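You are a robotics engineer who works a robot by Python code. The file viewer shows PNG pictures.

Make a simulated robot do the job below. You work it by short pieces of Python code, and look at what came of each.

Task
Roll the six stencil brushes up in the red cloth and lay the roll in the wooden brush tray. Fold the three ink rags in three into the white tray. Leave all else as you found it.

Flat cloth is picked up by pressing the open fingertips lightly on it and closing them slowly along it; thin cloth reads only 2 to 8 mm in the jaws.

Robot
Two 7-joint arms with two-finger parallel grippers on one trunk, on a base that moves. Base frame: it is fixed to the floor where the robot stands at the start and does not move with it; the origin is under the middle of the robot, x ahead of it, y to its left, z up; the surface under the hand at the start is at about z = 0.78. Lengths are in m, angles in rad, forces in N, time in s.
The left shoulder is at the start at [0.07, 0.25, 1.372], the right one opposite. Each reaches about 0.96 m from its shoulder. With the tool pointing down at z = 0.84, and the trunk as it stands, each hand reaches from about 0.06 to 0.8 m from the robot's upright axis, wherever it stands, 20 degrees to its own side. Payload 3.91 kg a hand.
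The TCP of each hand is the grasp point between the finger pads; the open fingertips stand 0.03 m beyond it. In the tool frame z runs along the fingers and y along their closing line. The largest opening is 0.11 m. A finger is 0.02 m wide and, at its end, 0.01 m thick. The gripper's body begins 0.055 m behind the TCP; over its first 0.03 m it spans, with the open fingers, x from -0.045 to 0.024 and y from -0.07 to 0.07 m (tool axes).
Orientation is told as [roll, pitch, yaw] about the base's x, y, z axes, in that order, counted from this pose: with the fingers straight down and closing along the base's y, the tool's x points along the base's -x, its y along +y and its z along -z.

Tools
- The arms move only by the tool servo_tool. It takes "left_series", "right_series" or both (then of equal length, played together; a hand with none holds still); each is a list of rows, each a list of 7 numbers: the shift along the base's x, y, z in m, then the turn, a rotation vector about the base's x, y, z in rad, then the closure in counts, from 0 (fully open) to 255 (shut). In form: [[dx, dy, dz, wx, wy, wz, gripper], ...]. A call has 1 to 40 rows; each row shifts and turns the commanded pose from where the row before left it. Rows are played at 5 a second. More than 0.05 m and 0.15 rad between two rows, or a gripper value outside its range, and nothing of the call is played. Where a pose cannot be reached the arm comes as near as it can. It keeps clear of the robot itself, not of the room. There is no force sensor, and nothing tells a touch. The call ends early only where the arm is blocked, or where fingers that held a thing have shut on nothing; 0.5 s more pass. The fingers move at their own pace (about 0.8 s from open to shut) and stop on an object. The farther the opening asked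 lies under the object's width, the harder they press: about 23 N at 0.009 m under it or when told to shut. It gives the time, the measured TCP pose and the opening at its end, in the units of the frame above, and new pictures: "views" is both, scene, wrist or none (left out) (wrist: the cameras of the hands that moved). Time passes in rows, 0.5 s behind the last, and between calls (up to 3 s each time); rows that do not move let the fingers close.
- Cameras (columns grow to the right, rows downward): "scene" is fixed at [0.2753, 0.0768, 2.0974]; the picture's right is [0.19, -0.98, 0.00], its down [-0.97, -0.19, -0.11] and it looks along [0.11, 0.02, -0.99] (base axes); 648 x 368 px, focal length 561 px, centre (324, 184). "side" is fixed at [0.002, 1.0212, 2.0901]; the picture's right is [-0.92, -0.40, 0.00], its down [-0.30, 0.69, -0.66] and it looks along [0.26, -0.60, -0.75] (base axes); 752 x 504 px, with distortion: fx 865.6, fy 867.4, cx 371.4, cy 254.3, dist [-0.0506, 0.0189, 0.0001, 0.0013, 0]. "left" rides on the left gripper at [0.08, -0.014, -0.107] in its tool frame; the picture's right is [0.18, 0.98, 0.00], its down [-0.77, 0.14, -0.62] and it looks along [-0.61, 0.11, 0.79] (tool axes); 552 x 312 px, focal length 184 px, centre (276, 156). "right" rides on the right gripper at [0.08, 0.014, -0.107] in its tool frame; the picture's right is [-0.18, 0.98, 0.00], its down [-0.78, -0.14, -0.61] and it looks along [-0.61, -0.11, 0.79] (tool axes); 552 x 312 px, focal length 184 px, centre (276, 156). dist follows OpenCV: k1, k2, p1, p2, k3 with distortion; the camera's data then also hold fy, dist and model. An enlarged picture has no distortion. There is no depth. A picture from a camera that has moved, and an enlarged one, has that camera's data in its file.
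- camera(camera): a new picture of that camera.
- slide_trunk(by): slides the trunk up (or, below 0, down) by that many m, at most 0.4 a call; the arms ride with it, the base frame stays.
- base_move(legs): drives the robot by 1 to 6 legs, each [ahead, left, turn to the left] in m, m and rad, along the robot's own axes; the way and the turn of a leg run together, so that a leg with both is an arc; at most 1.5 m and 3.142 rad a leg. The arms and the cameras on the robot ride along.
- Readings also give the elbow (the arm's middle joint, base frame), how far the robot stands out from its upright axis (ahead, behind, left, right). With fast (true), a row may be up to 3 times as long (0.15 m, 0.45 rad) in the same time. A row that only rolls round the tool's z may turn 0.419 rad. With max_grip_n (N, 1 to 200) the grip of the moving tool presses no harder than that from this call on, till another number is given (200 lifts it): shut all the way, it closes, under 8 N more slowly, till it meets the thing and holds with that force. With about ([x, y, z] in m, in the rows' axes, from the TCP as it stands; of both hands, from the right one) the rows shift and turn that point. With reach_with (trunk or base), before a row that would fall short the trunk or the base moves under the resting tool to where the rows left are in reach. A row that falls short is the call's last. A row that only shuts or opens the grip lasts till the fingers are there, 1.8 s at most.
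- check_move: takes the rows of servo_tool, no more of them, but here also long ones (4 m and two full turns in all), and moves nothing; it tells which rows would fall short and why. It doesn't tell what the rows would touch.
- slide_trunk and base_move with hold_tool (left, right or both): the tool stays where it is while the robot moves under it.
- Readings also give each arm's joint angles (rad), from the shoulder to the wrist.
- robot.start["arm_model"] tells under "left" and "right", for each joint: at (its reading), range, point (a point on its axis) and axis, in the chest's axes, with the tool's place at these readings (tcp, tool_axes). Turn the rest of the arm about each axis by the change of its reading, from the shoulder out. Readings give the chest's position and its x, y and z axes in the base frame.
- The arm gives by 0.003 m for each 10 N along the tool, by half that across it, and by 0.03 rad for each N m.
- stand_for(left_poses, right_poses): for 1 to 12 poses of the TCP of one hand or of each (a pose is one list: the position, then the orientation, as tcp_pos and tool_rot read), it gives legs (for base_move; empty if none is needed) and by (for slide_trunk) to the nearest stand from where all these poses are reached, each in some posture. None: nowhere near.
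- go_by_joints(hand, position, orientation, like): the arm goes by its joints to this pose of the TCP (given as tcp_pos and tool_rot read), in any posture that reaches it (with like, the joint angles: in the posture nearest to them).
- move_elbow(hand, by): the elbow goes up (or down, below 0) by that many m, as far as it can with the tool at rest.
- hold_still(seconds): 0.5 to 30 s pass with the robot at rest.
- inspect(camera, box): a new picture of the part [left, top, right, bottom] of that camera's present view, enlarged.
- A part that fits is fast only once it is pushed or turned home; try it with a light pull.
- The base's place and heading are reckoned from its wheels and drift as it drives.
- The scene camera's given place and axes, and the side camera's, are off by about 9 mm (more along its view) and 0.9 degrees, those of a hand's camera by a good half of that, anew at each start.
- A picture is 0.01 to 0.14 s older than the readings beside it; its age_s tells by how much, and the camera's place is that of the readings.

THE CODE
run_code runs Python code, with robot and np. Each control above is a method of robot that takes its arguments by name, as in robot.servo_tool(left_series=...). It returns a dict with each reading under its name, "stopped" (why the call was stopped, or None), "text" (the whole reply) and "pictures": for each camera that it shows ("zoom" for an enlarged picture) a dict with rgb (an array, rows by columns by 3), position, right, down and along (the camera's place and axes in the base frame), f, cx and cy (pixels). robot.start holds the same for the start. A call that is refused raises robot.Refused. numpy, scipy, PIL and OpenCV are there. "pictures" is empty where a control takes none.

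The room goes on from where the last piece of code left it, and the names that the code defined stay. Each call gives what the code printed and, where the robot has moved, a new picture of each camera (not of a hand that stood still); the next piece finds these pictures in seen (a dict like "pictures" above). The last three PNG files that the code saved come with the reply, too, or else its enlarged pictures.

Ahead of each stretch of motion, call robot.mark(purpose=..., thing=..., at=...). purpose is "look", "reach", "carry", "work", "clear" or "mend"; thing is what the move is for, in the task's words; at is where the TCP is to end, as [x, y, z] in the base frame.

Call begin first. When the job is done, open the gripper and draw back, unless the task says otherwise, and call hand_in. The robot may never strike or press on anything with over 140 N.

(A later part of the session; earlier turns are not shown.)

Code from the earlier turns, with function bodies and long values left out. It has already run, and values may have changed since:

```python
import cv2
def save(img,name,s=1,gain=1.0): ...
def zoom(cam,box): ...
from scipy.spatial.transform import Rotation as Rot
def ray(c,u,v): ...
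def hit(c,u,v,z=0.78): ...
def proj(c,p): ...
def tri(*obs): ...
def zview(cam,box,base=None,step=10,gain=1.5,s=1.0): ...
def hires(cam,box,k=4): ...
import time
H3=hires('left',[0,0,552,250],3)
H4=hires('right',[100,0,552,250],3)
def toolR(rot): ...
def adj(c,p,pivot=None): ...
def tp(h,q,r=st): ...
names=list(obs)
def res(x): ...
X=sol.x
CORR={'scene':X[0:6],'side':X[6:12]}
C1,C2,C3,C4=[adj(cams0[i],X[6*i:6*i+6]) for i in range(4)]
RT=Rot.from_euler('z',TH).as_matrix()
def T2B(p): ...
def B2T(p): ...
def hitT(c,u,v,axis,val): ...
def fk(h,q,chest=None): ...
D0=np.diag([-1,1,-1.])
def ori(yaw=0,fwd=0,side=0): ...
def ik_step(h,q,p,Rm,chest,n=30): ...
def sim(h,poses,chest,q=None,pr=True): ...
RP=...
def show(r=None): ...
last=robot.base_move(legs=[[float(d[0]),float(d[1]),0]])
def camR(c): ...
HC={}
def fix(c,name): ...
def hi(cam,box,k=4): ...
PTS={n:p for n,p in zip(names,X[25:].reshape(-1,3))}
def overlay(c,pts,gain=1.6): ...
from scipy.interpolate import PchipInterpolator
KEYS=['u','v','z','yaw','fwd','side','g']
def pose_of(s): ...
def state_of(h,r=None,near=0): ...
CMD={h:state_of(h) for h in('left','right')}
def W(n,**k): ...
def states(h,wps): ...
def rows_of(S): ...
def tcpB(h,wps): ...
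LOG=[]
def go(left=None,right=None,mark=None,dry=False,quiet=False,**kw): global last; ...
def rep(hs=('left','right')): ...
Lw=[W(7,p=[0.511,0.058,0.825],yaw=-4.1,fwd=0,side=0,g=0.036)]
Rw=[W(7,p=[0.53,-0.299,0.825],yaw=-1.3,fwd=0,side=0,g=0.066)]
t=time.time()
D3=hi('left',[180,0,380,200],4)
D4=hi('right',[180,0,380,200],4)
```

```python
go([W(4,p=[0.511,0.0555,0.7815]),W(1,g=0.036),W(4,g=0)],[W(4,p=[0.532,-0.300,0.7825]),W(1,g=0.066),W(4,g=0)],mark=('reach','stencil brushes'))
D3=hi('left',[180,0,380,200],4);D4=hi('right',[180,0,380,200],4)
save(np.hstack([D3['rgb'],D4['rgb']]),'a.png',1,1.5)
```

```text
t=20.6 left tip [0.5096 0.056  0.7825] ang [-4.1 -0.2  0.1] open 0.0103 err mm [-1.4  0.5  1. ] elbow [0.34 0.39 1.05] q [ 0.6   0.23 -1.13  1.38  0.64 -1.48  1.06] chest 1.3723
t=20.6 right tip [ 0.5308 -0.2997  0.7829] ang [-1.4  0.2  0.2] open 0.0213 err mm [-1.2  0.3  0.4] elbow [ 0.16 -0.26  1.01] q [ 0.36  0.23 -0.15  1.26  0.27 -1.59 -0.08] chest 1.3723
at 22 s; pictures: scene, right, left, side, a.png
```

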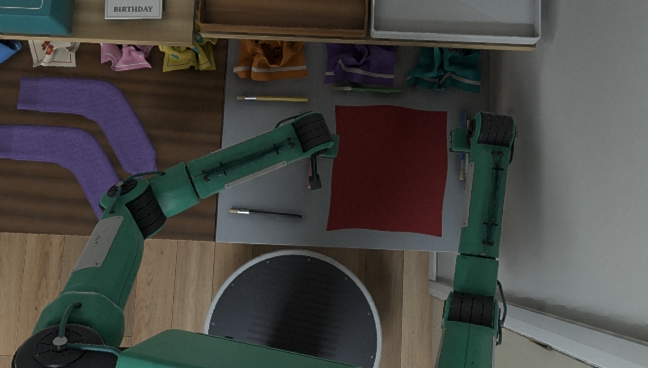

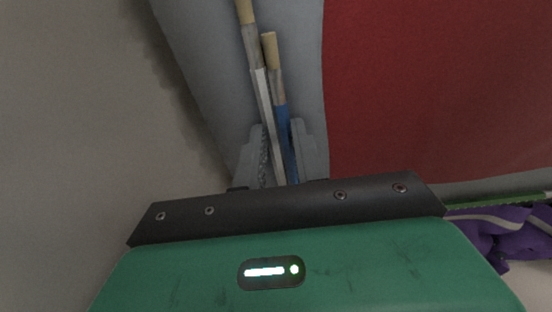

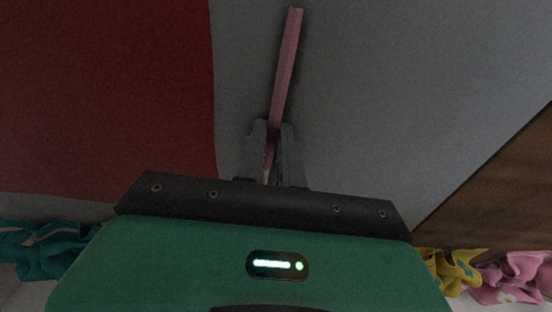

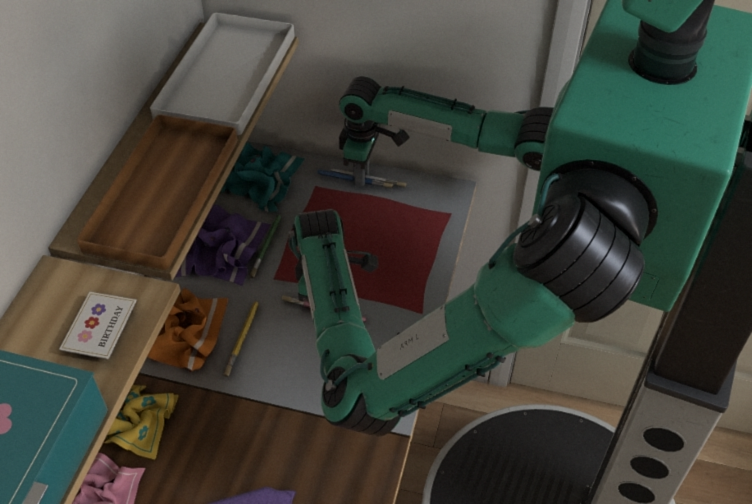

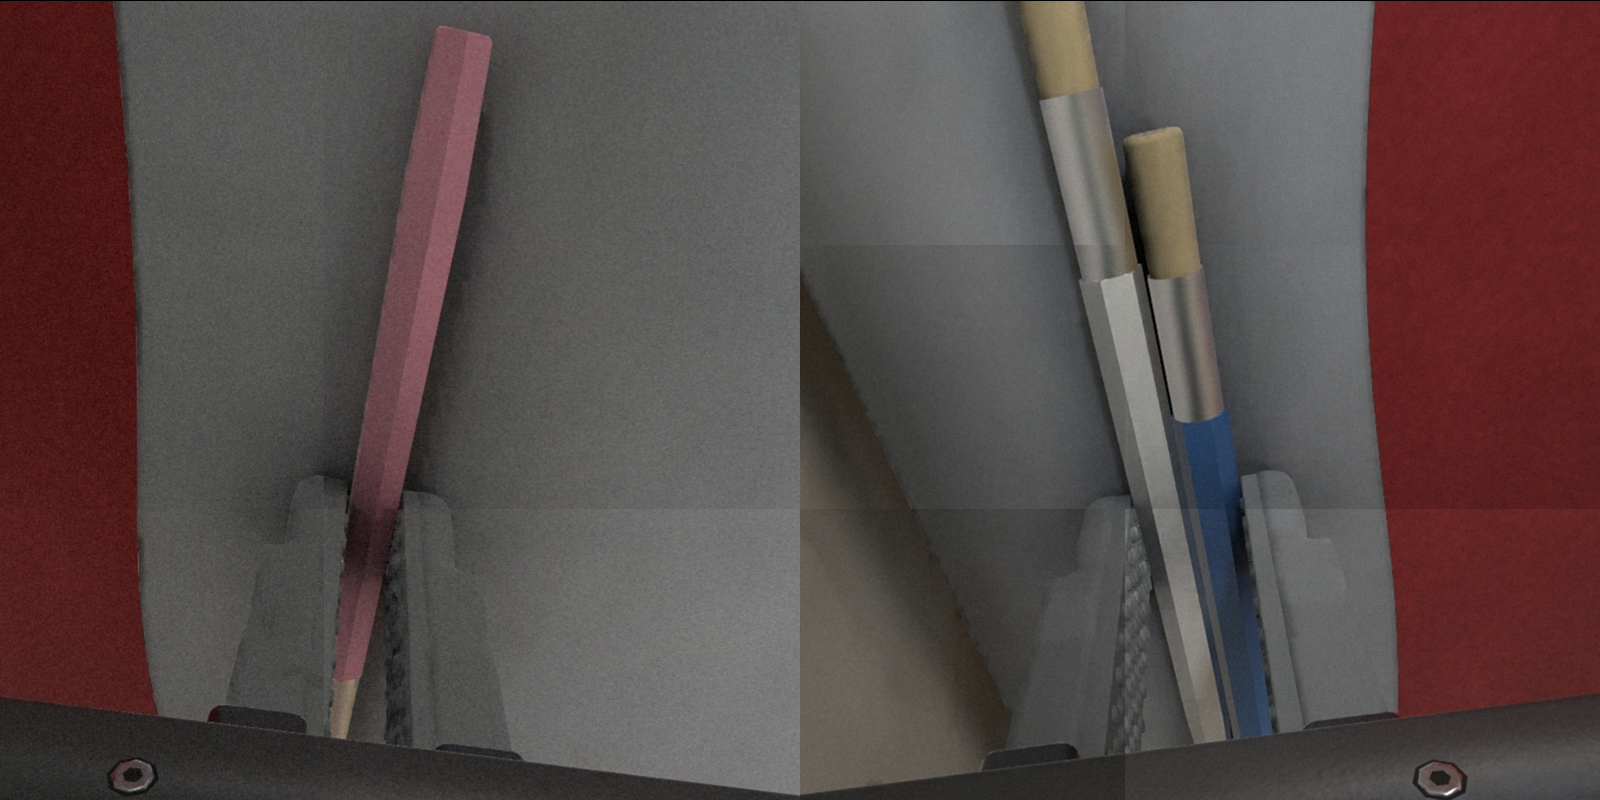

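```python
Rw=[W(2,z=0.812,v=-0.29),W(9,p=[0.522,-0.145,0.815],yaw=76),W(3,p=[0.520,-0.125,0.798],yaw=89),W(2,z=0.7855)]
Lw=[W(2,z=0.81),W(13,p=[0.50,0.13,0.835],yaw=-91)]
go(Lw,Rw,mark=('carry','stencil brushes'))
```

```text
Traceback (most recent call last):
  File "code17", line 3, in <module>
    go(Lw,Rw,mark=('carry','stencil brushes'))
    ~~^^^^^^^^^^^^^^^^^^^^^^^^^^^^^^^^^^^^^^^^
  File "code14", line 41, in go
    if m1.max()>lim[0] or m2.max()>lim[1]: raise ValueError(f'{h} too fast {m1.max():.3f}@{m1.argmax()} {m2.max():.3f}@{m2.argmax()}')
                                           ^^^^^^^^^^^^^^^^^^^^^^^^^^^^^^^^^^^^^^^^^^^^^^^^^^^^^^^^^^^^^^^^^^^^^^^^^^^^^^^^^^^^^^^^^^^
ValueError: left too fast 0.015@1 0.175@8
at 22 s; pictures: none, as the robot has not moved
```

```python
def spline(h,wps):
    ts=[0];ss=[CMD[h].copy()]
    for n,k in wps:
        s=ss[-1].copy()
        for a,b in k.items():
            if a=='p': s[:3]=b
            elif a[0]=='d' and a[1:] in KEYS: s[KEYS.index(a[1:])]+=b
            else: s[KEYS.index(a)]=b
        ts.append(ts[-1]+n);ss.append(s)
    f=PchipInterpolator([-1]+ts+[ts[-1]+1],np.array([ss[0]]+ss+[ss[-1]]),axis=0)
    T=ts[-1]
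    return (lambda t:f(np.minimum(t,T))),T
def plan(left,right,lim):
    F={h:spline(h,w) for h,w in(('left',left),('right',right)) if w}
    T=max(v[1] for v in F.values());tt=[0]
    def step_ok(a,b):
        for f,_ in F.values():
            pa,Ra=pose_of(f(a));pb,Rb=pose_of(f(b))
            if np.linalg.norm(pb-pa)>lim[0] or Rot.from_matrix(Rb@Ra.T).magnitude()>lim[1]: return False
        return True
    # keep the knots; between knots sample evenly in cost
    knots=sorted({0,T}|{float(x) for w in(left,right) if w for x in np.cumsum([n for n,_ in w])})
    for a,b in zip(knots[:-1],knots[1:]):
        g=np.linspace(a,b,61);cost=np.diff(g).copy()
        for f,_ in F.values():
            P=[pose_of(s) for s in f(g)]
            cost=np.maximum(cost,[max(np.linalg.norm(y[0]-x[0])/lim[0],Rot.from_matrix(y[1]@x[1].T).magnitude()/lim[1]) for x,y in zip(P[:-1],P[1:])])
        cum=np.r_[0,np.cumsum(cost)];n=max(1,int(np.ceil(cum[-1]-0.02)))
        tt+=list(np.interp(np.linspace(0,cum[-1],n+1)[1:],cum,g))
    return {h:f(np.array(tt)) for h,(f,_) in F.items()}
def go(left=None,right=None,mark=None,dry=False,quiet=False,**kw):
    global last
    SS=plan(left,right,(0.14,0.42) if kw.get('fast') else (0.047,0.142))
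    RR={h:rows_of(s) for h,s in SS.items()}
    n=len(list(RR.values())[0])
    if n>40: raise ValueError('too many rows %d'%n)
    args={h+'_series':r for h,r in RR.items()}
    c=robot.check_move(**args)['text']
    evm={}
    for h in SS:
        q=np.array(last[h+'_joint angles']);ev=[]
        for s in SS[h][1:]:
            p,Rm=pose_of(s);q,e=ik_step(h,q,T2B(p),RT@Rm,last);ev.append(B2T(fk(h,q)[2][3])[1])
        evm[h]=(np.round(q,2),round(e,3),round(min(ev),3))
    if dry or 'every row is in reach' not in c or ('right' in evm and evm['right'][2]<-0.305):
        print('CHECK:',n,'rows',c,evm)
        if dry: return
        raise RuntimeError('not played')
    if mark:
        hh=mark[2] if len(mark)>2 else list(SS)[-1]
        robot.mark(purpose=mark[0],thing=mark[1],at=[round(float(x),4) for x in T2B(pose_of(SS[hh][-1])[0])])
    last=robot.servo_tool(**args,**kw)
    for h in SS: CMD[h]=SS[h][-1].copy()
    LOG.append((dict(CMD),{k:v for k,v in last.items() if k!='pictures'}))
    if last['stopped'] or not quiet: rep(list(SS))
    if last['stopped']: print(last['text']); raise RuntimeError('stopped: '+str(last['stopped']))
Lw=[W(2,z=0.81),W(12,p=[0.50,0.13,0.835],yaw=-91)]
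go(Lw,Rw,mark=('carry','stencil brushes'))
```

```text
t=28.2 left tip [0.4989 0.1306 0.8358] ang [-91.  -0.   0.] open 0.0103 err mm [-1.1  0.6  0.8] elbow [0.39 0.48 1.13] q [ 0.81  0.5  -1.41  1.66  0.89 -1.42 -0.26] chest 1.3714
t=28.2 right tip [ 0.5192 -0.1246  0.7864] ang [88.9 -0.2 -0.1] open 0.0213 err mm [-0.8  0.4  0.9] elbow [ 0.18 -0.27  1.02] q [ 0.43  0.28 -0.7   1.4   0.48 -1.58 -1.13] chest 1.3714
at 28 s; pictures: scene, right, left, side
```

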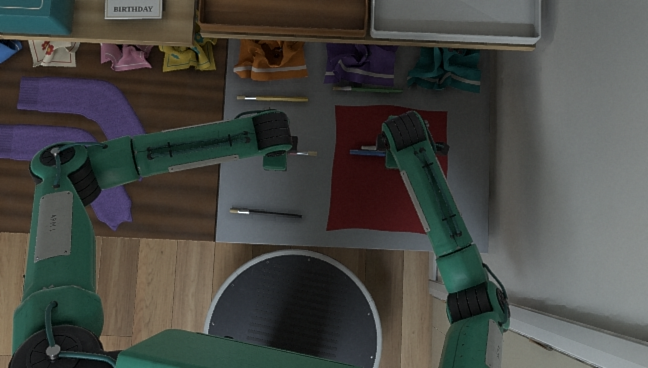

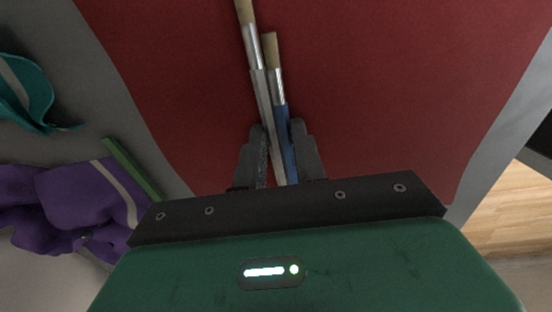

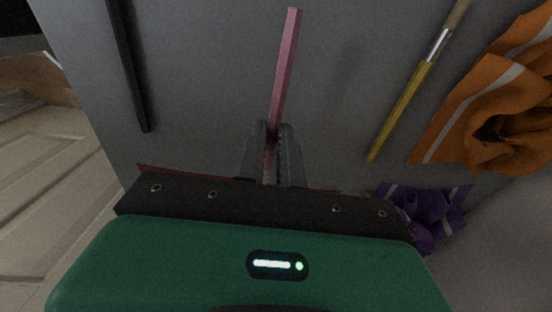

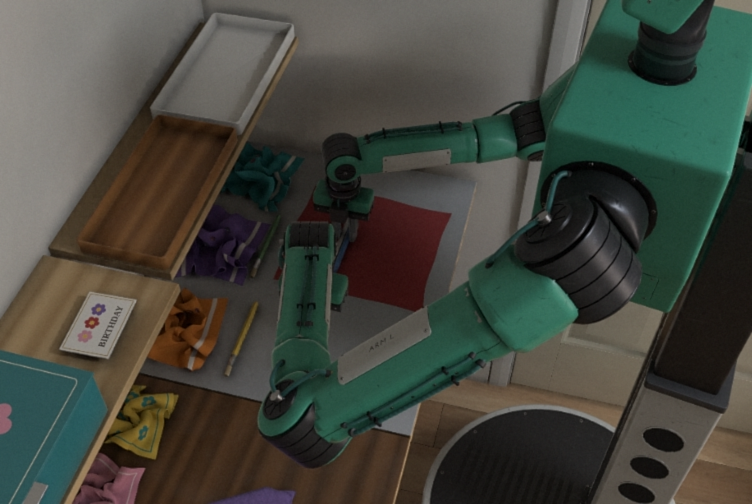

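```python
go(right=[W(1,g=0.03)],mark=('clear','stencil brushes'),quiet=True,max_grip_n=12) if False else None
CMD['right'][6]=0.03
go(right=[W(1,g=0.03),W(2,z=0.812),W(5,p=[0.666,-0.062,0.806],yaw=89.8,fwd=8,g=0.024)],mark=('reach','green stencil brush'),max_grip_n=12)
D4=hi('right',[160,0,400,200],4)
save(overlay(D4,PTS),'a.png')
```

```text
t=32.7 right tip [ 0.6643 -0.0611  0.8073] ang [89.7  7.8  0.2] open 0.0243 err mm [-1.7  0.9  1.3] elbow [ 0.28 -0.19  1.07] q [ 0.7   0.03 -0.72  0.93  0.41 -1.36 -1.19] chest 1.3713
at 33 s; pictures: scene, right, side, a.png
```

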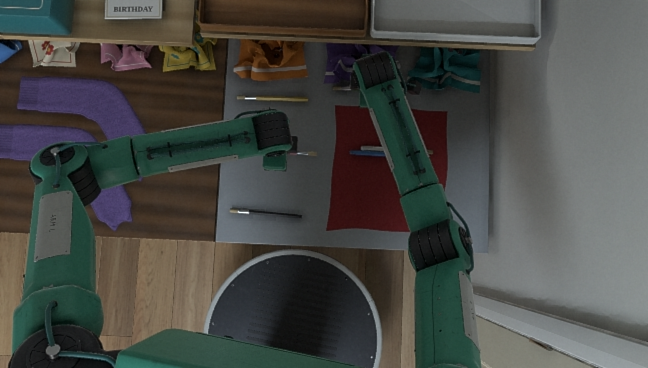

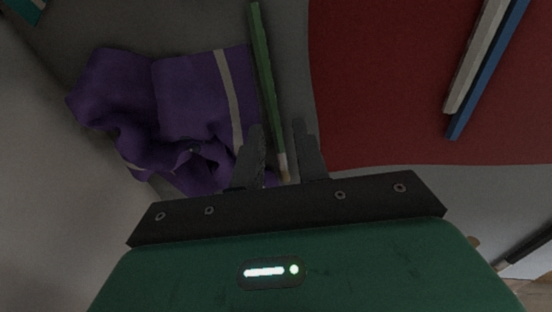

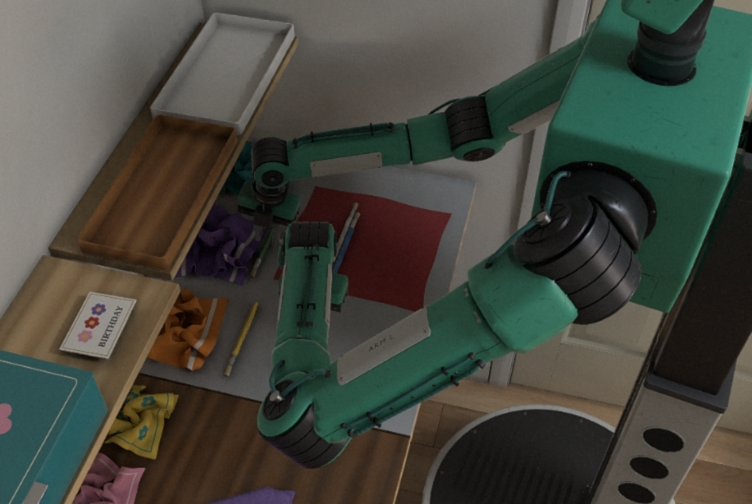

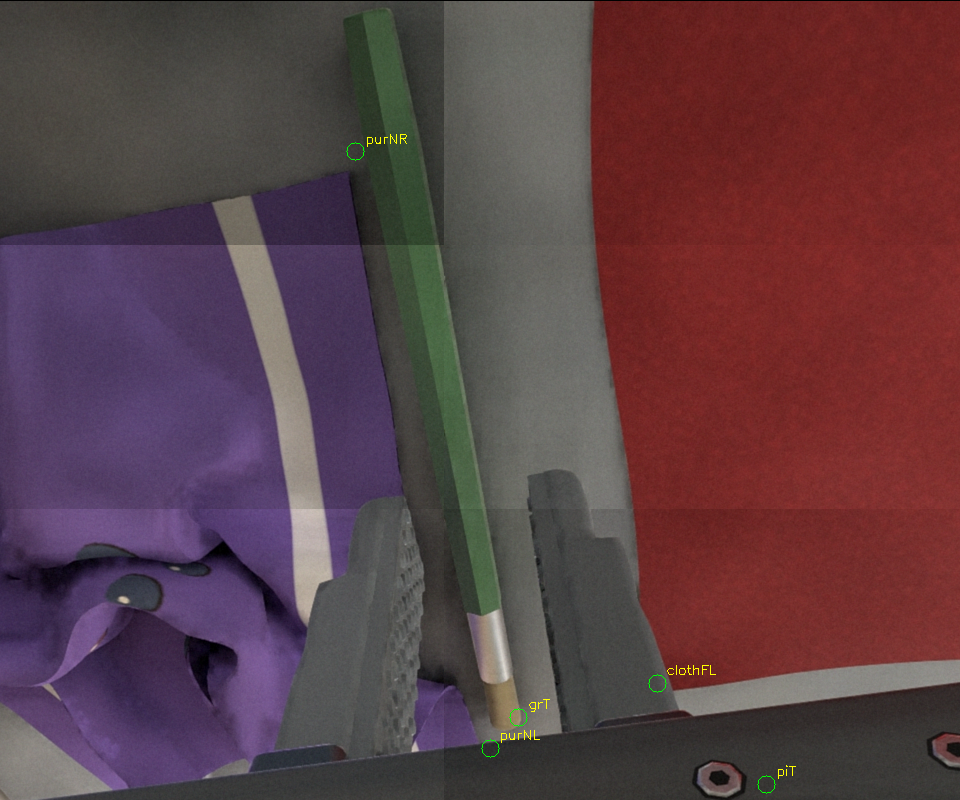

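```python
def hT(c,u,v,z=0.782): return B2T(hit(c,u,v,z))
for uv in[(368,16),(433,350),(484,612),(503,727)]: print(hT(D4,*uv,0.786))
print('rag edge',hT(D4,350,175),hT(D4,400,470,0.786))
D4b=hi('right',[400,0,552,160],4)
E1=hi('scene',[300,80,480,250],5)
save(D4b['rgb'],'a.png',1,1.6);save(E1['rgb'],'b.png',1,1.6)
```

```text
[ 0.6705 -0.1466  0.786 ]
[ 0.6712 -0.0916  0.786 ]
[ 0.6721 -0.0213  0.786 ]
[0.6737 0.0236 0.786 ]
rag edge [ 0.6811 -0.1249  0.782 ] [ 0.685  -0.0651  0.786 ]
at 33 s; pictures: a.png, b.png
```

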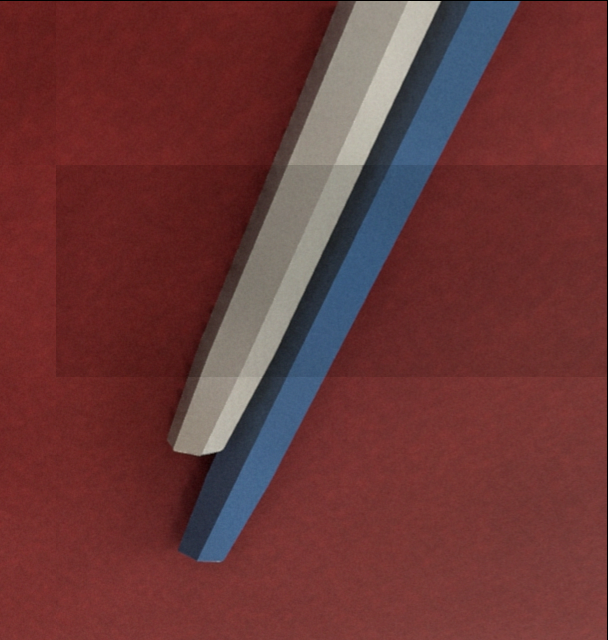

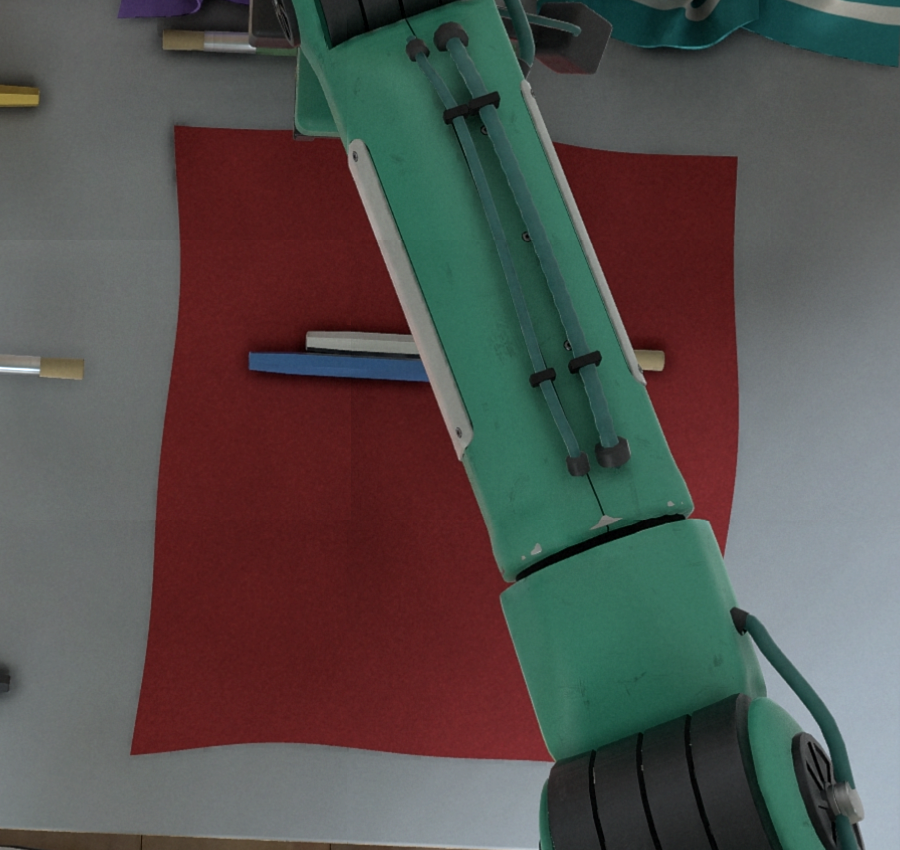

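```python
print(hT(E1,307,341,0.788),hT(E1,664,361,0.788),hT(E1,249,362,0.788),hT(E1,425,370,0.788))
print(hT(D4b,197,447,0.788),hT(D4b,203,555,0.788))
print(B2T(tri((E1,307,341),(D4b,197,447))[0]),B2T(tri((E1,249,362),(D4b,203,555))[0]))
go(right=[W(3,p=[0.672,-0.062,0.7815],fwd=3,yaw=89.3),W(1,g=0)],mark=('reach','green stencil brush'))
D4=hi('right',[160,0,400,200],3)
save(D4['rgb'],'a.png',1,1.6)
```

```text
[ 0.5241 -0.0547  0.788 ] [ 0.5208 -0.2233  0.788 ] [ 0.5131 -0.0276  0.788 ] [ 0.5123 -0.1107  0.788 ]
[ 0.5308 -0.0539  0.788 ] [ 0.5209 -0.0273  0.788 ]
[ 0.5264 -0.0531  0.7833] [ 0.5157 -0.0258  0.783 ]
t=35.2 right tip [ 0.6706 -0.0618  0.782 ] ang [89.4  3.1  0.1] open 0.0103 err mm [-1.4  0.2  0.5] elbow [ 0.31 -0.16  1.1 ] q [ 0.77 -0.04 -0.71  0.69  0.44 -1.31 -1.25] chest 1.3713
at 35 s; pictures: scene, right, side, a.png
```

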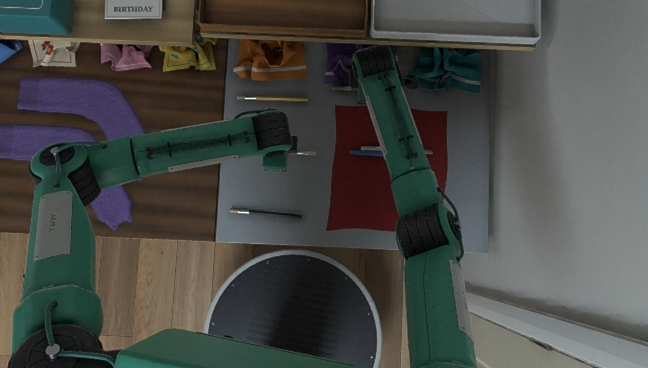

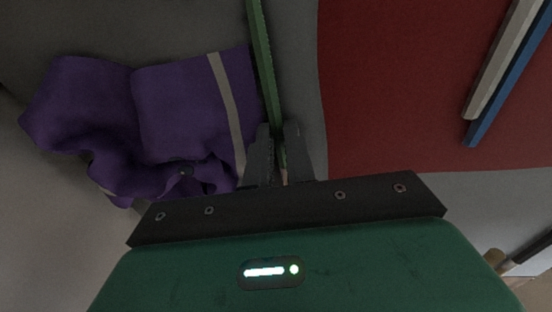

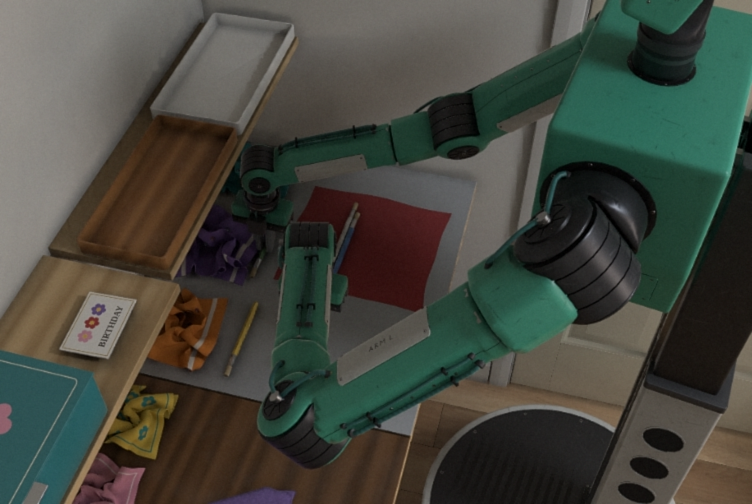

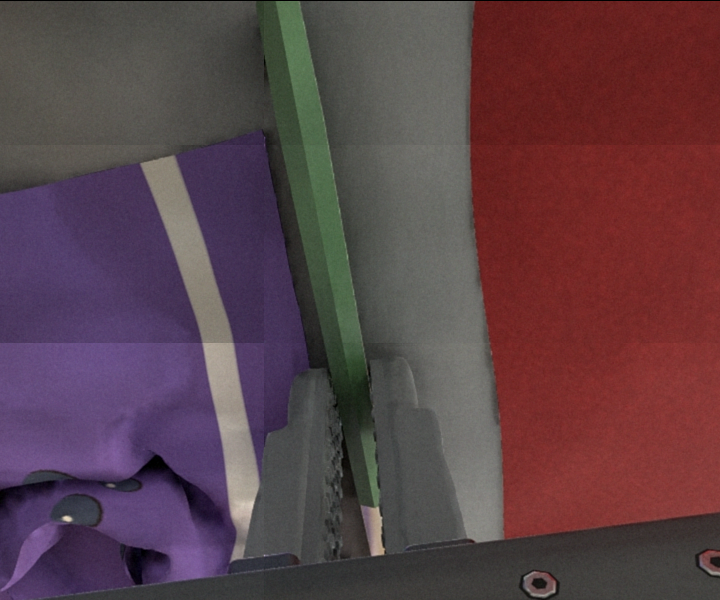

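```python
go(right=[W(2,u=0.655,z=0.797,fwd=5),W(4,p=[0.55,-0.117,0.81],yaw=89,fwd=0),W(2,p=[0.5395,-0.122,0.797])],mark=('carry','green stencil brush'))
D4=hi('right',[160,0,400,200],4)
save(D4['rgb'],'a.png',1,1.6)
```

```text
t=37.7 right tip [ 0.5386 -0.1218  0.7979] ang [89.  -0.2  0.2] open 0.0103 err mm [-0.9  0.2  0.9] elbow [ 0.19 -0.26  1.03] q [ 0.47  0.25 -0.68  1.36  0.48 -1.59 -1.15] chest 1.3715
at 38 s; pictures: scene, right, side, a.png
```

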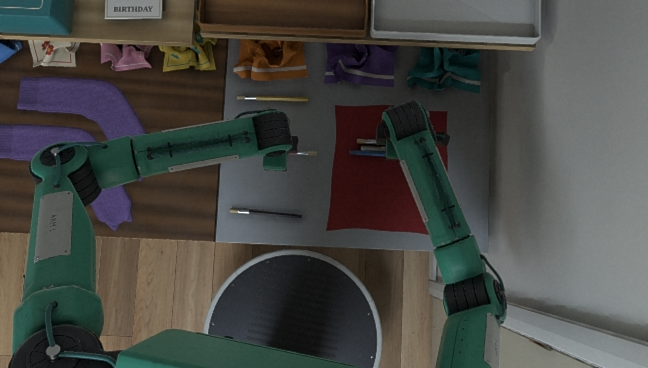

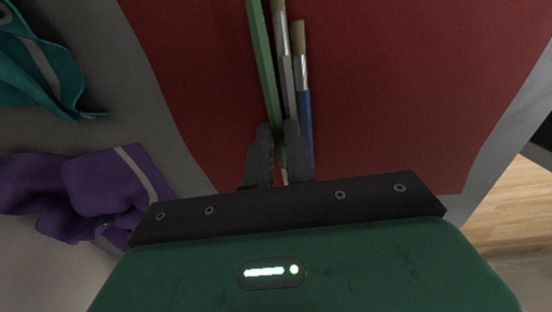

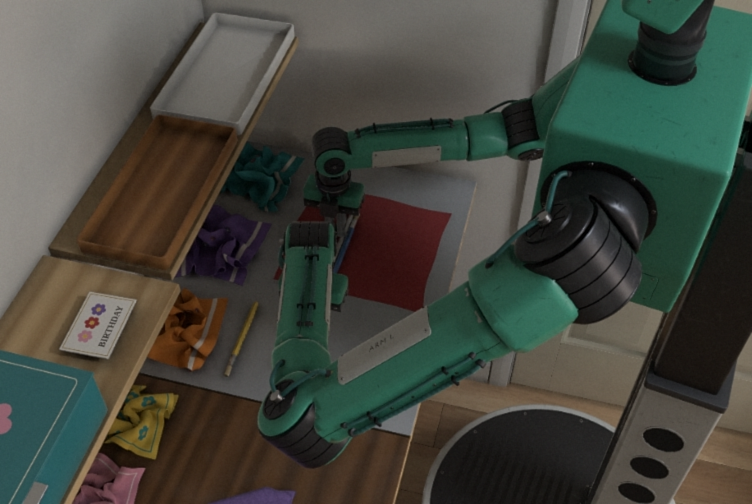

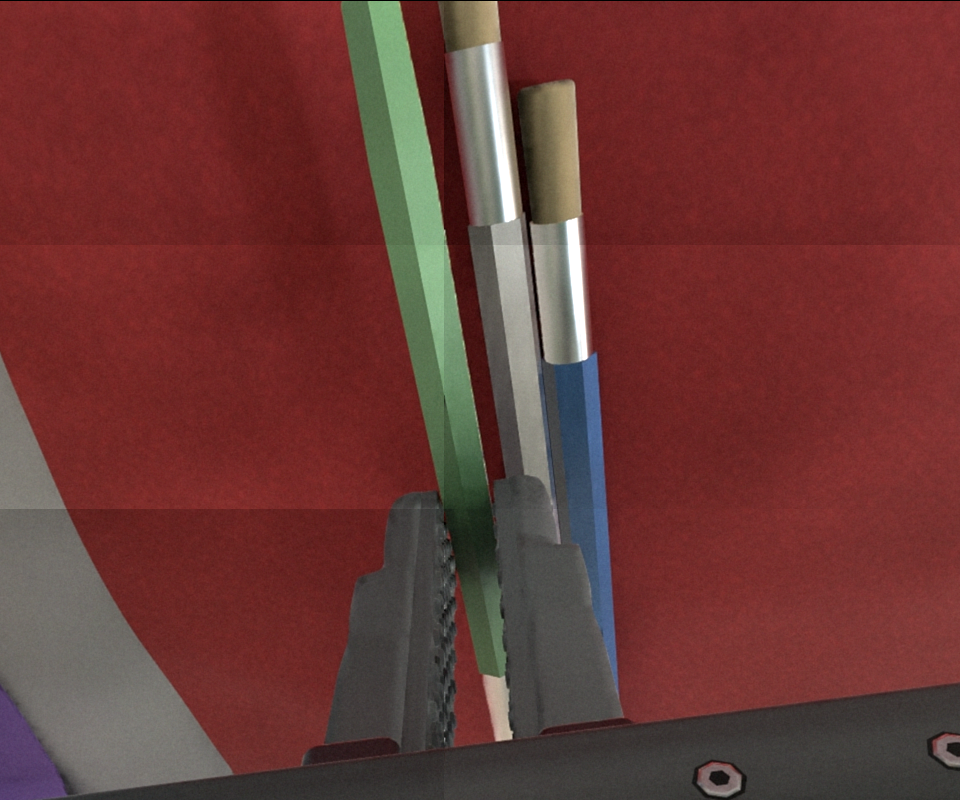

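```python
CMD['right'][6]=0.022
go(right=[W(1,g=0.022),W(2,z=0.822),W(4,p=[0.575,-0.245,0.835],g=0.03)],mark=('clear','green stencil brush'),quiet=True)
go(left=[W(7,p=[0.521,-0.118,0.822],yaw=-91)],mark=('carry','pink stencil brush'))
D3=hi('left',[160,0,400,200],4)
save(D3['rgb'],'a.png',1,1.6)
```

```text
CHECK: 7 rows every row is in reach {'right': (array([ 0.57,  0.38, -0.59,  1.26,  0.59, -1.59, -1.34]), np.float64(0.0), np.float64(-0.314))}
Traceback (most recent call last):
  File "code23", line 2, in <module>
    go(right=[W(1,g=0.022),W(2,z=0.822),W(4,p=[0.575,-0.245,0.835],g=0.03)],mark=('clear','green stencil brush'),quiet=True)
    ~~^^^^^^^^^^^^^^^^^^^^^^^^^^^^^^^^^^^^^^^^^^^^^^^^^^^^^^^^^^^^^^^^^^^^^^^^^^^^^^^^^^^^^^^^^^^^^^^^^^^^^^^^^^^^^^^^^^^^^^
  File "code18", line 48, in go
    raise RuntimeError('not played')
RuntimeError: not played
at 38 s; pictures: scene, side
```

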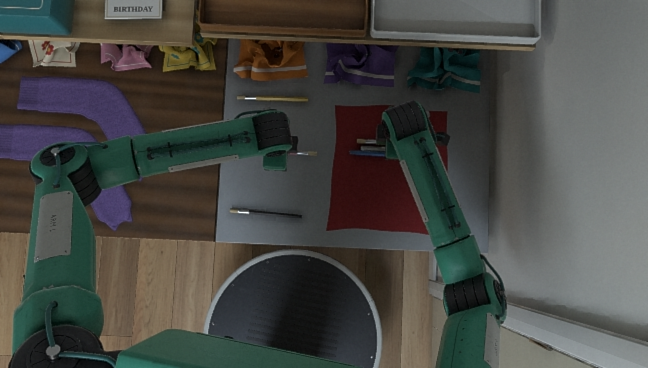

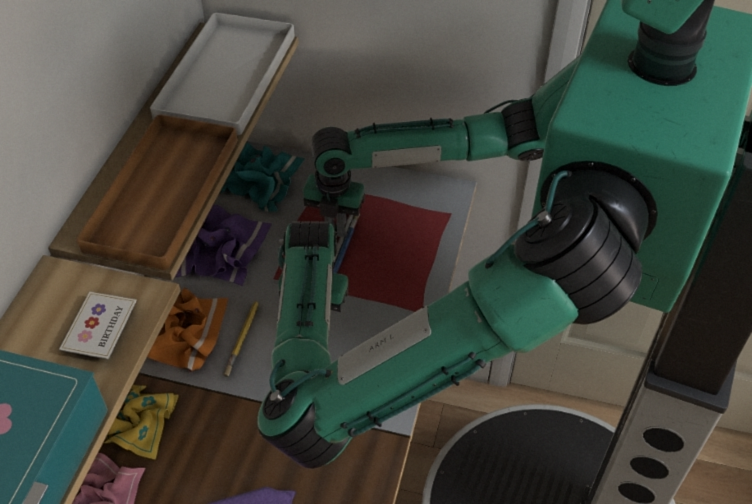

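```python
def swivel(h,q,steps,chest=None):
    chest=chest or last;q=np.array(q,float);p,Rm,_=fk(h,q,chest);out=[]
    for k in range(abs(steps)):
        p0,R0_,pts=fk(h,q,chest);J=np.zeros((6,7))
        for i in range(7):
            dq=q.copy();dq[i]+=1e-4;p1,R1,_=fk(h,dq,chest)
            J[:,i]=np.r_[p1-p0,Rot.from_matrix(R1@R0_.T).as_rotvec()]/1e-4
        n=np.linalg.svd(J)[2][-1]
        n=n*np.sign(n[1])*np.sign(steps)
        q,e=ik_step(h,q+0.05*n,p,Rm,chest);out.append((q.copy(),B2T(fk(h,q,chest)[2][3])))
    return out
sw=swivel('right',last['right_joint angles'],-12)
for q,e in sw: print(np.round(q,2),e)
RP2=[('wait',[.575,-.245,.865],ori(89))]+RP[3:]
sim('right',RP2,last,q=sw[5][0]);
```

```text
[ 0.46  0.23 -0.65  1.36  0.45 -1.6  -1.17] [ 0.1904 -0.2532  1.0265]
[ 0.44  0.22 -0.62  1.36  0.42 -1.61 -1.19] [ 0.188  -0.2468  1.0233]
[ 0.43  0.2  -0.59  1.36  0.4  -1.62 -1.21] [ 0.1857 -0.2401  1.0202]
[ 0.42  0.18 -0.56  1.36  0.37 -1.63 -1.23] [ 0.1835 -0.2334  1.0174]
[ 0.41  0.17 -0.53  1.36  0.34 -1.64 -1.25] [ 0.1814 -0.2265  1.0148]
[ 0.4   0.15 -0.5   1.36  0.32 -1.64 -1.27] [ 0.1795 -0.2194  1.0123]
[ 0.39  0.13 -0.48  1.36  0.29 -1.65 -1.29] [ 0.1776 -0.2123  1.01  ]
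[ 0.38  0.11 -0.45  1.36  0.26 -1.66 -1.31] [ 0.176  -0.2051  1.008 ]
[ 0.37  0.09 -0.42  1.36  0.23 -1.66 -1.33] [ 0.1744 -0.1977  1.0061]
[ 0.36  0.07 -0.39  1.36  0.2  -1.67 -1.36] [ 0.173  -0.1903  1.0045]
[ 0.35  0.06 -0.36  1.36  0.18 -1.67 -1.38] [ 0.1717 -0.1828  1.0031]
[ 0.35  0.04 -0.34  1.36  0.15 -1.67 -1.4 ] [ 0.1706 -0.1753  1.0019]
right wait q [ 0.51  0.28 -0.4   1.26  0.43 -1.65 -1.44] err 0.000 elbow [ 0.21 -0.28  1.04]
right roll0 q [ 0.55  0.15 -0.49  1.04  0.43 -1.83 -1.41] err 0.000 elbow [ 0.23 -0.23  1.04]
right roll1 q [-0.12  0.26 -0.32  1.62 -0.14 -0.4  -1.17] err 0.000 elbow [-0.02 -0.23  0.98]
right up q [ 0.47  0.35 -0.31  2.19  0.43 -1.96 -1.19] err 0.000 elbow [ 0.18 -0.3   1.04]
right wood q [ 1.02 -0.21 -0.59  1.    0.26 -1.63 -1.12] err 0.000 elbow [ 0.37 -0.11  1.18]
right white q [ 0.97  0.26 -0.37  1.09  0.48 -1.52 -1.54] err 0.000 elbow [ 0.33 -0.29  1.17]
at 38 s; pictures: none, as the robot has not moved
```

```python
CMD['right'][6]=0.022
go(right=[W(1,g=0.022),W(2,z=0.822)],mark=('clear','green stencil brush'),quiet=True)
last=robot.move_elbow(hand='right',by=-0.022);rep(['right'])
go(left=[W(2,v=0.10),W(7,p=[0.521,-0.118,0.822],yaw=-91)],right=[W(4,p=[0.575,-0.245,0.835],g=0.03)],mark=('carry','pink stencil brush','left'))
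D3=hi('left',[160,0,400,200],4)
save(D3['rgb'],'a.png',1,1.6)
```

```text
t=39.9 right tip [ 0.5384 -0.1212  0.8227] ang [89.  -0.3  0.2] open 0.0222 err mm [-1.1  0.8  0.7] elbow [ 0.18 -0.21  1.01] q [ 0.39  0.13 -0.47  1.42  0.29 -1.71 -1.28] chest 1.3716
t=42.3 left tip [ 0.5192 -0.1189  0.8235] ang [-91.   -0.1   0. ] open 0.0103 err mm [-1.8 -0.9  1.5] elbow [0.39 0.22 1.13] q [ 0.9  -0.15 -1.41  0.94  0.88 -1.38 -0.32] chest 1.3717
t=42.3 right tip [ 0.5732 -0.2449  0.8355] ang [89.  -0.3  0.1] open 0.0285 err mm [-1.8  0.1  0.5] elbow [ 0.2  -0.27  1.04] q [ 0.49  0.26 -0.36  1.28  0.39 -1.67 -1.46] chest 1.3717
at 42 s; pictures: scene, right, left, side, a.png
```

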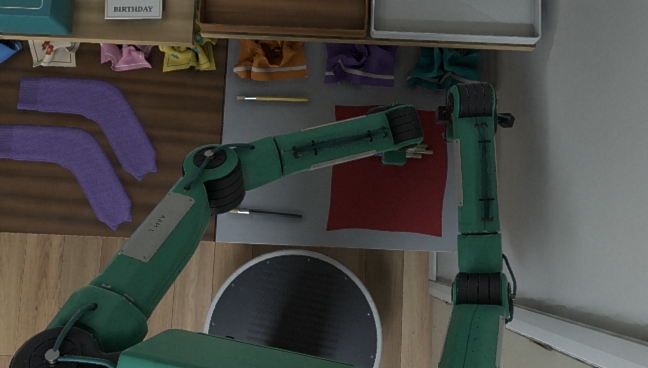

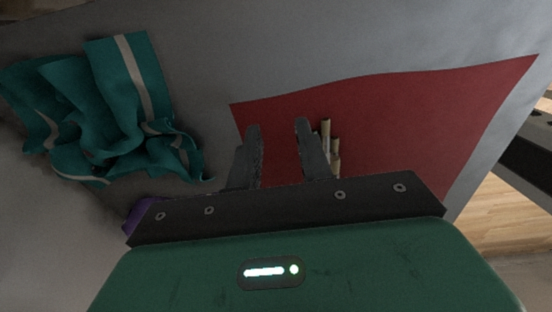

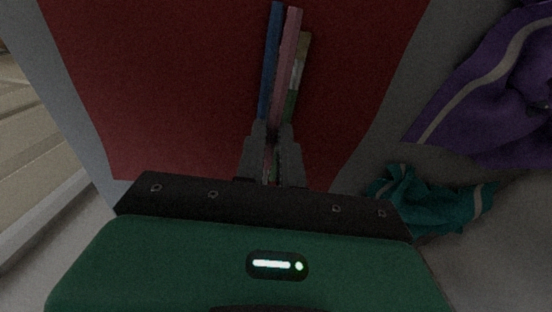

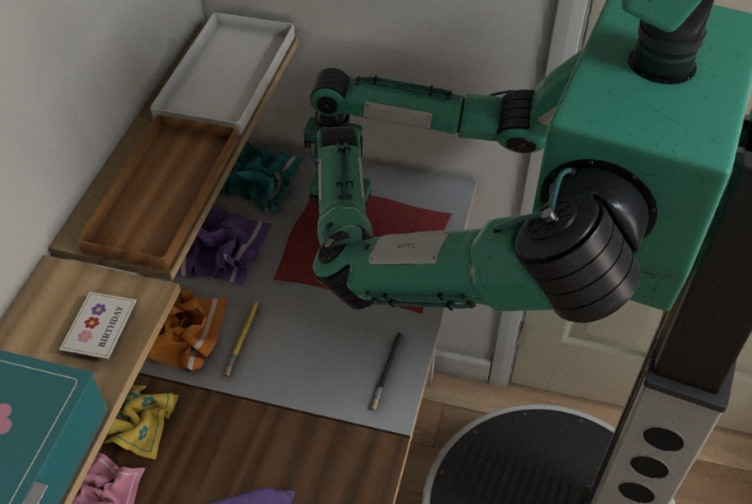

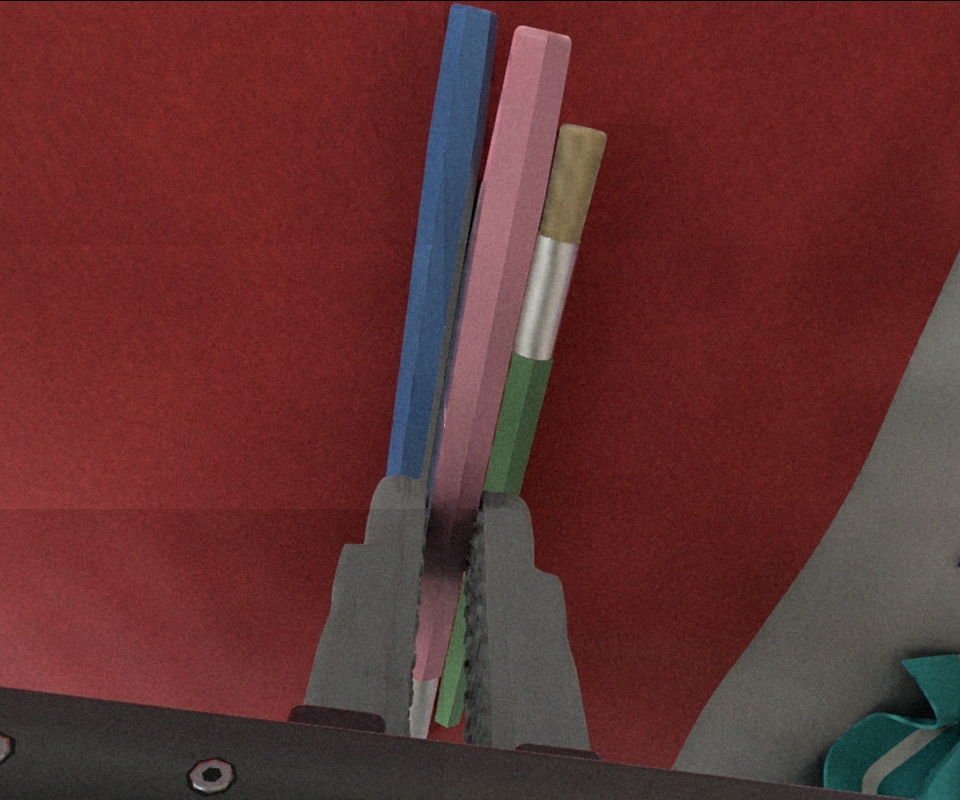

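```python
for n,uv in[('blueE',(473,10)),('blue mid',(408,440)),('greenT',(583,130)),('green mid',(510,460)),('greenE',(448,722))]: print(n,hT(D3,*uv,0.788))
print('pink',hT(D3,543,35,0.826),hT(D3,458,480,0.826))
D4=hi('right',[200,60,400,200],5)
save(D4['rgb'],'a.png',1,1.8)
```

```text
blueE [ 0.5109 -0.0331  0.788 ]
blue mid [ 0.5085 -0.1176  0.788 ]
greenT [ 0.5352 -0.0475  0.788 ]
green mid [ 0.5349 -0.1188  0.788 ]
greenE [ 0.5332 -0.216   0.788 ]
pink [ 0.5212 -0.0351  0.826 ] [ 0.5199 -0.107   0.826 ]
at 42 s; pictures: a.png
```

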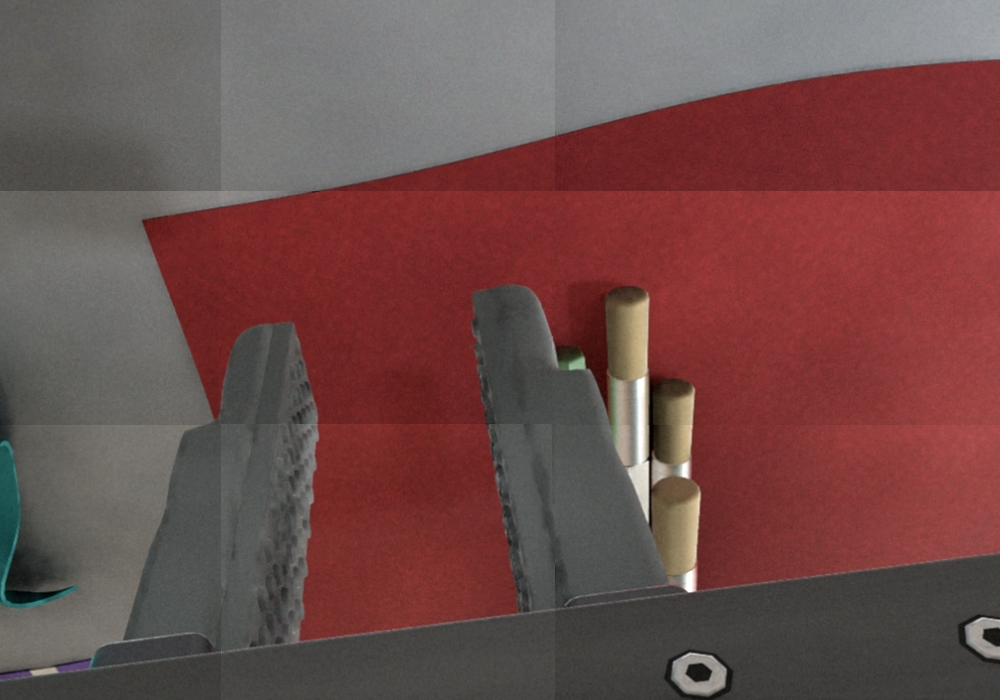

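```python
go(left=[W(3,p=[0.5165,-0.128,0.7965])],mark=('carry','pink stencil brush'),quiet=True)
CMD['left'][6]=0.022
go(left=[W(1,g=0.022),W(2,z=0.825),W(8,p=[0.362,0.158,0.82],yaw=-92.4,g=0.036)],mark=('reach','black stencil brush'))
D3=hi('left',[160,0,400,200],3)
E1=hi('scene',[300,80,480,250],5)
save(D3['rgb'],'a.png',1,1.6);save(E1['rgb'],'b.png',1,1.6)
```

```text
t=46.3 left tip [0.3608 0.1589 0.8215] ang [-92.4   0.2   0.1] open 0.0352 err mm [-1.2  0.9  1.5] elbow [0.35 0.52 1.11] q [ 0.68  0.61 -1.54  1.98  0.7  -1.44 -0.02] chest 1.371
at 46 s; pictures: scene, left, side, a.png, b.png
```

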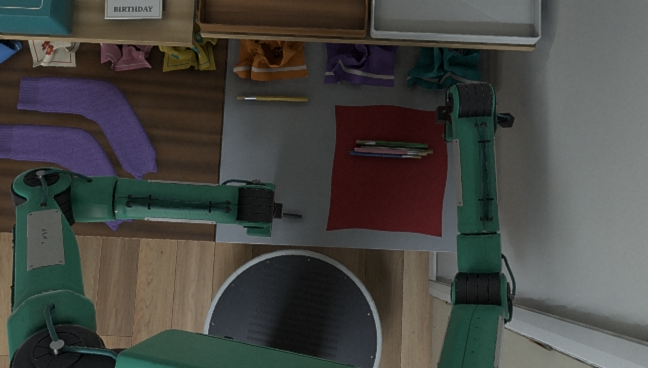

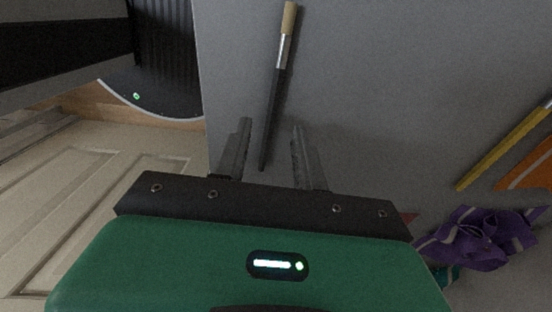

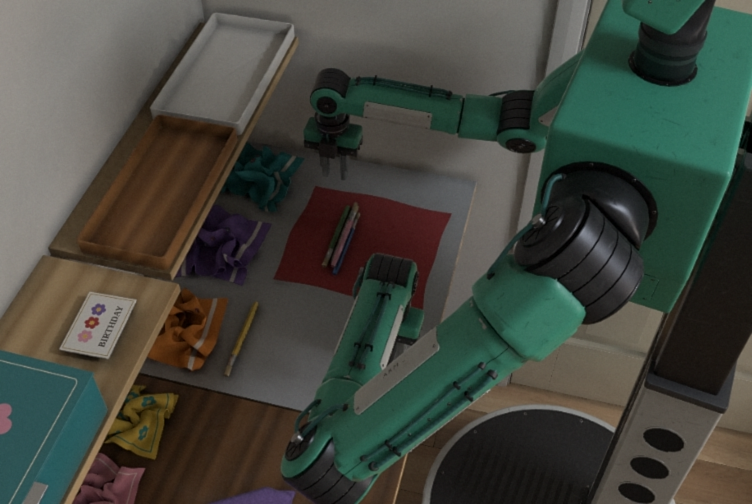

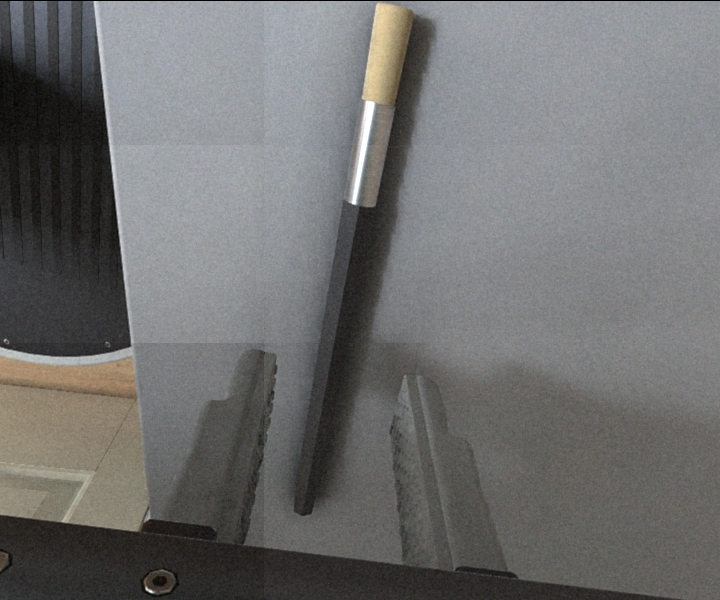

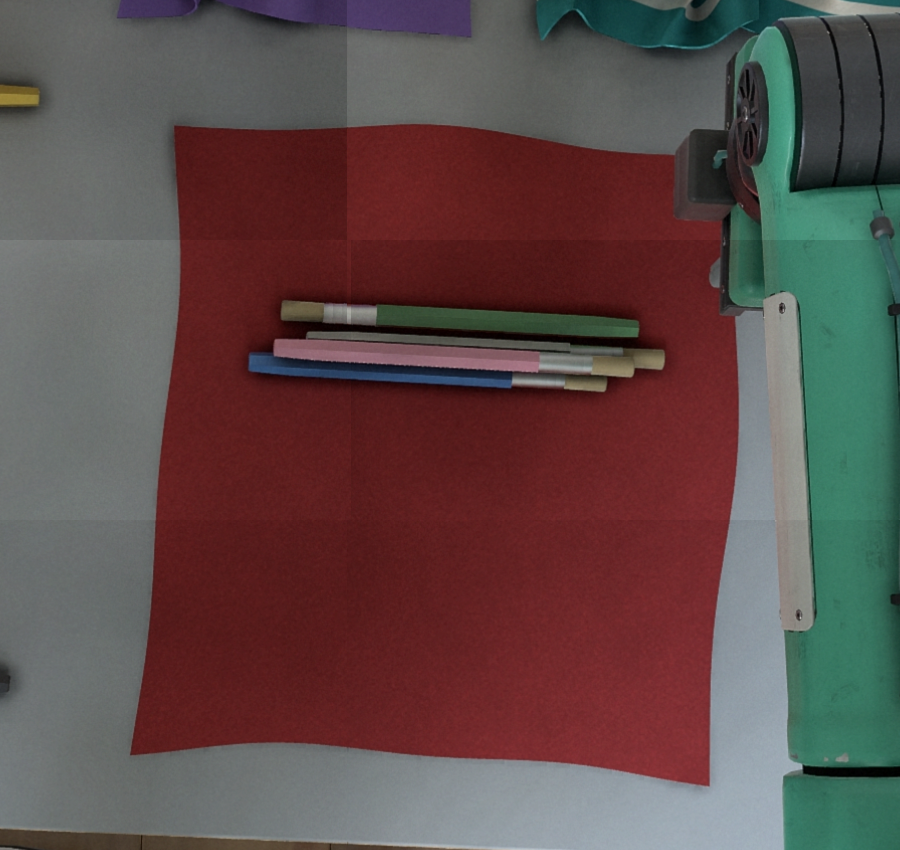

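```python
a=hT(D3,394,8,0.786);b=hT(D3,304,510,0.786);c=(a+b)/2;print(a,b,c)
yw=-90-np.degrees(np.arctan2(a[0]-b[0],a[1]-b[1]));print(yw)
assert abs(c[0]-0.36)<0.008 and abs(c[1]-0.16)<0.012
go(left=[W(3,p=[c[0]+0.001,c[1],0.781],yaw=yw),W(1,g=0)],mark=('reach','black stencil brush'))
assert 0.008<last['left_opening']<0.014
go(left=[W(2,z=0.815,dv=-0.01),W(8,p=[0.527,-0.118,0.826],yaw=-90.8),W(3,p=[0.5305,-0.128,0.805])],mark=('carry','black stencil brush'))
D3=hi('left',[160,0,400,200],3)
save(D3['rgb'],'a.png',1,1.6)
```

```text
[0.3639 0.246  0.786 ] [0.3561 0.0786 0.786 ] [0.36   0.1623 0.786 ]
-92.65404449579509
t=49.4 left tip [0.3596 0.1629 0.7826] ang [-92.8  -0.1   0.1] open 0.0103 err mm [-1.4  0.6  1.6] elbow [0.34 0.52 1.1 ] q [ 0.64  0.59 -1.55  1.89  0.66 -1.36 -0.06] chest 1.371
t=52.7 left tip [ 0.5296 -0.1283  0.8058] ang [-90.9  -0.1  -0.1] open 0.0103 err mm [-0.9 -0.3  0.8] elbow [0.38 0.2  1.13] q [ 0.89 -0.21 -1.4   0.8   0.87 -1.32 -0.38] chest 1.3718
at 53 s; pictures: scene, left, side, a.png
```

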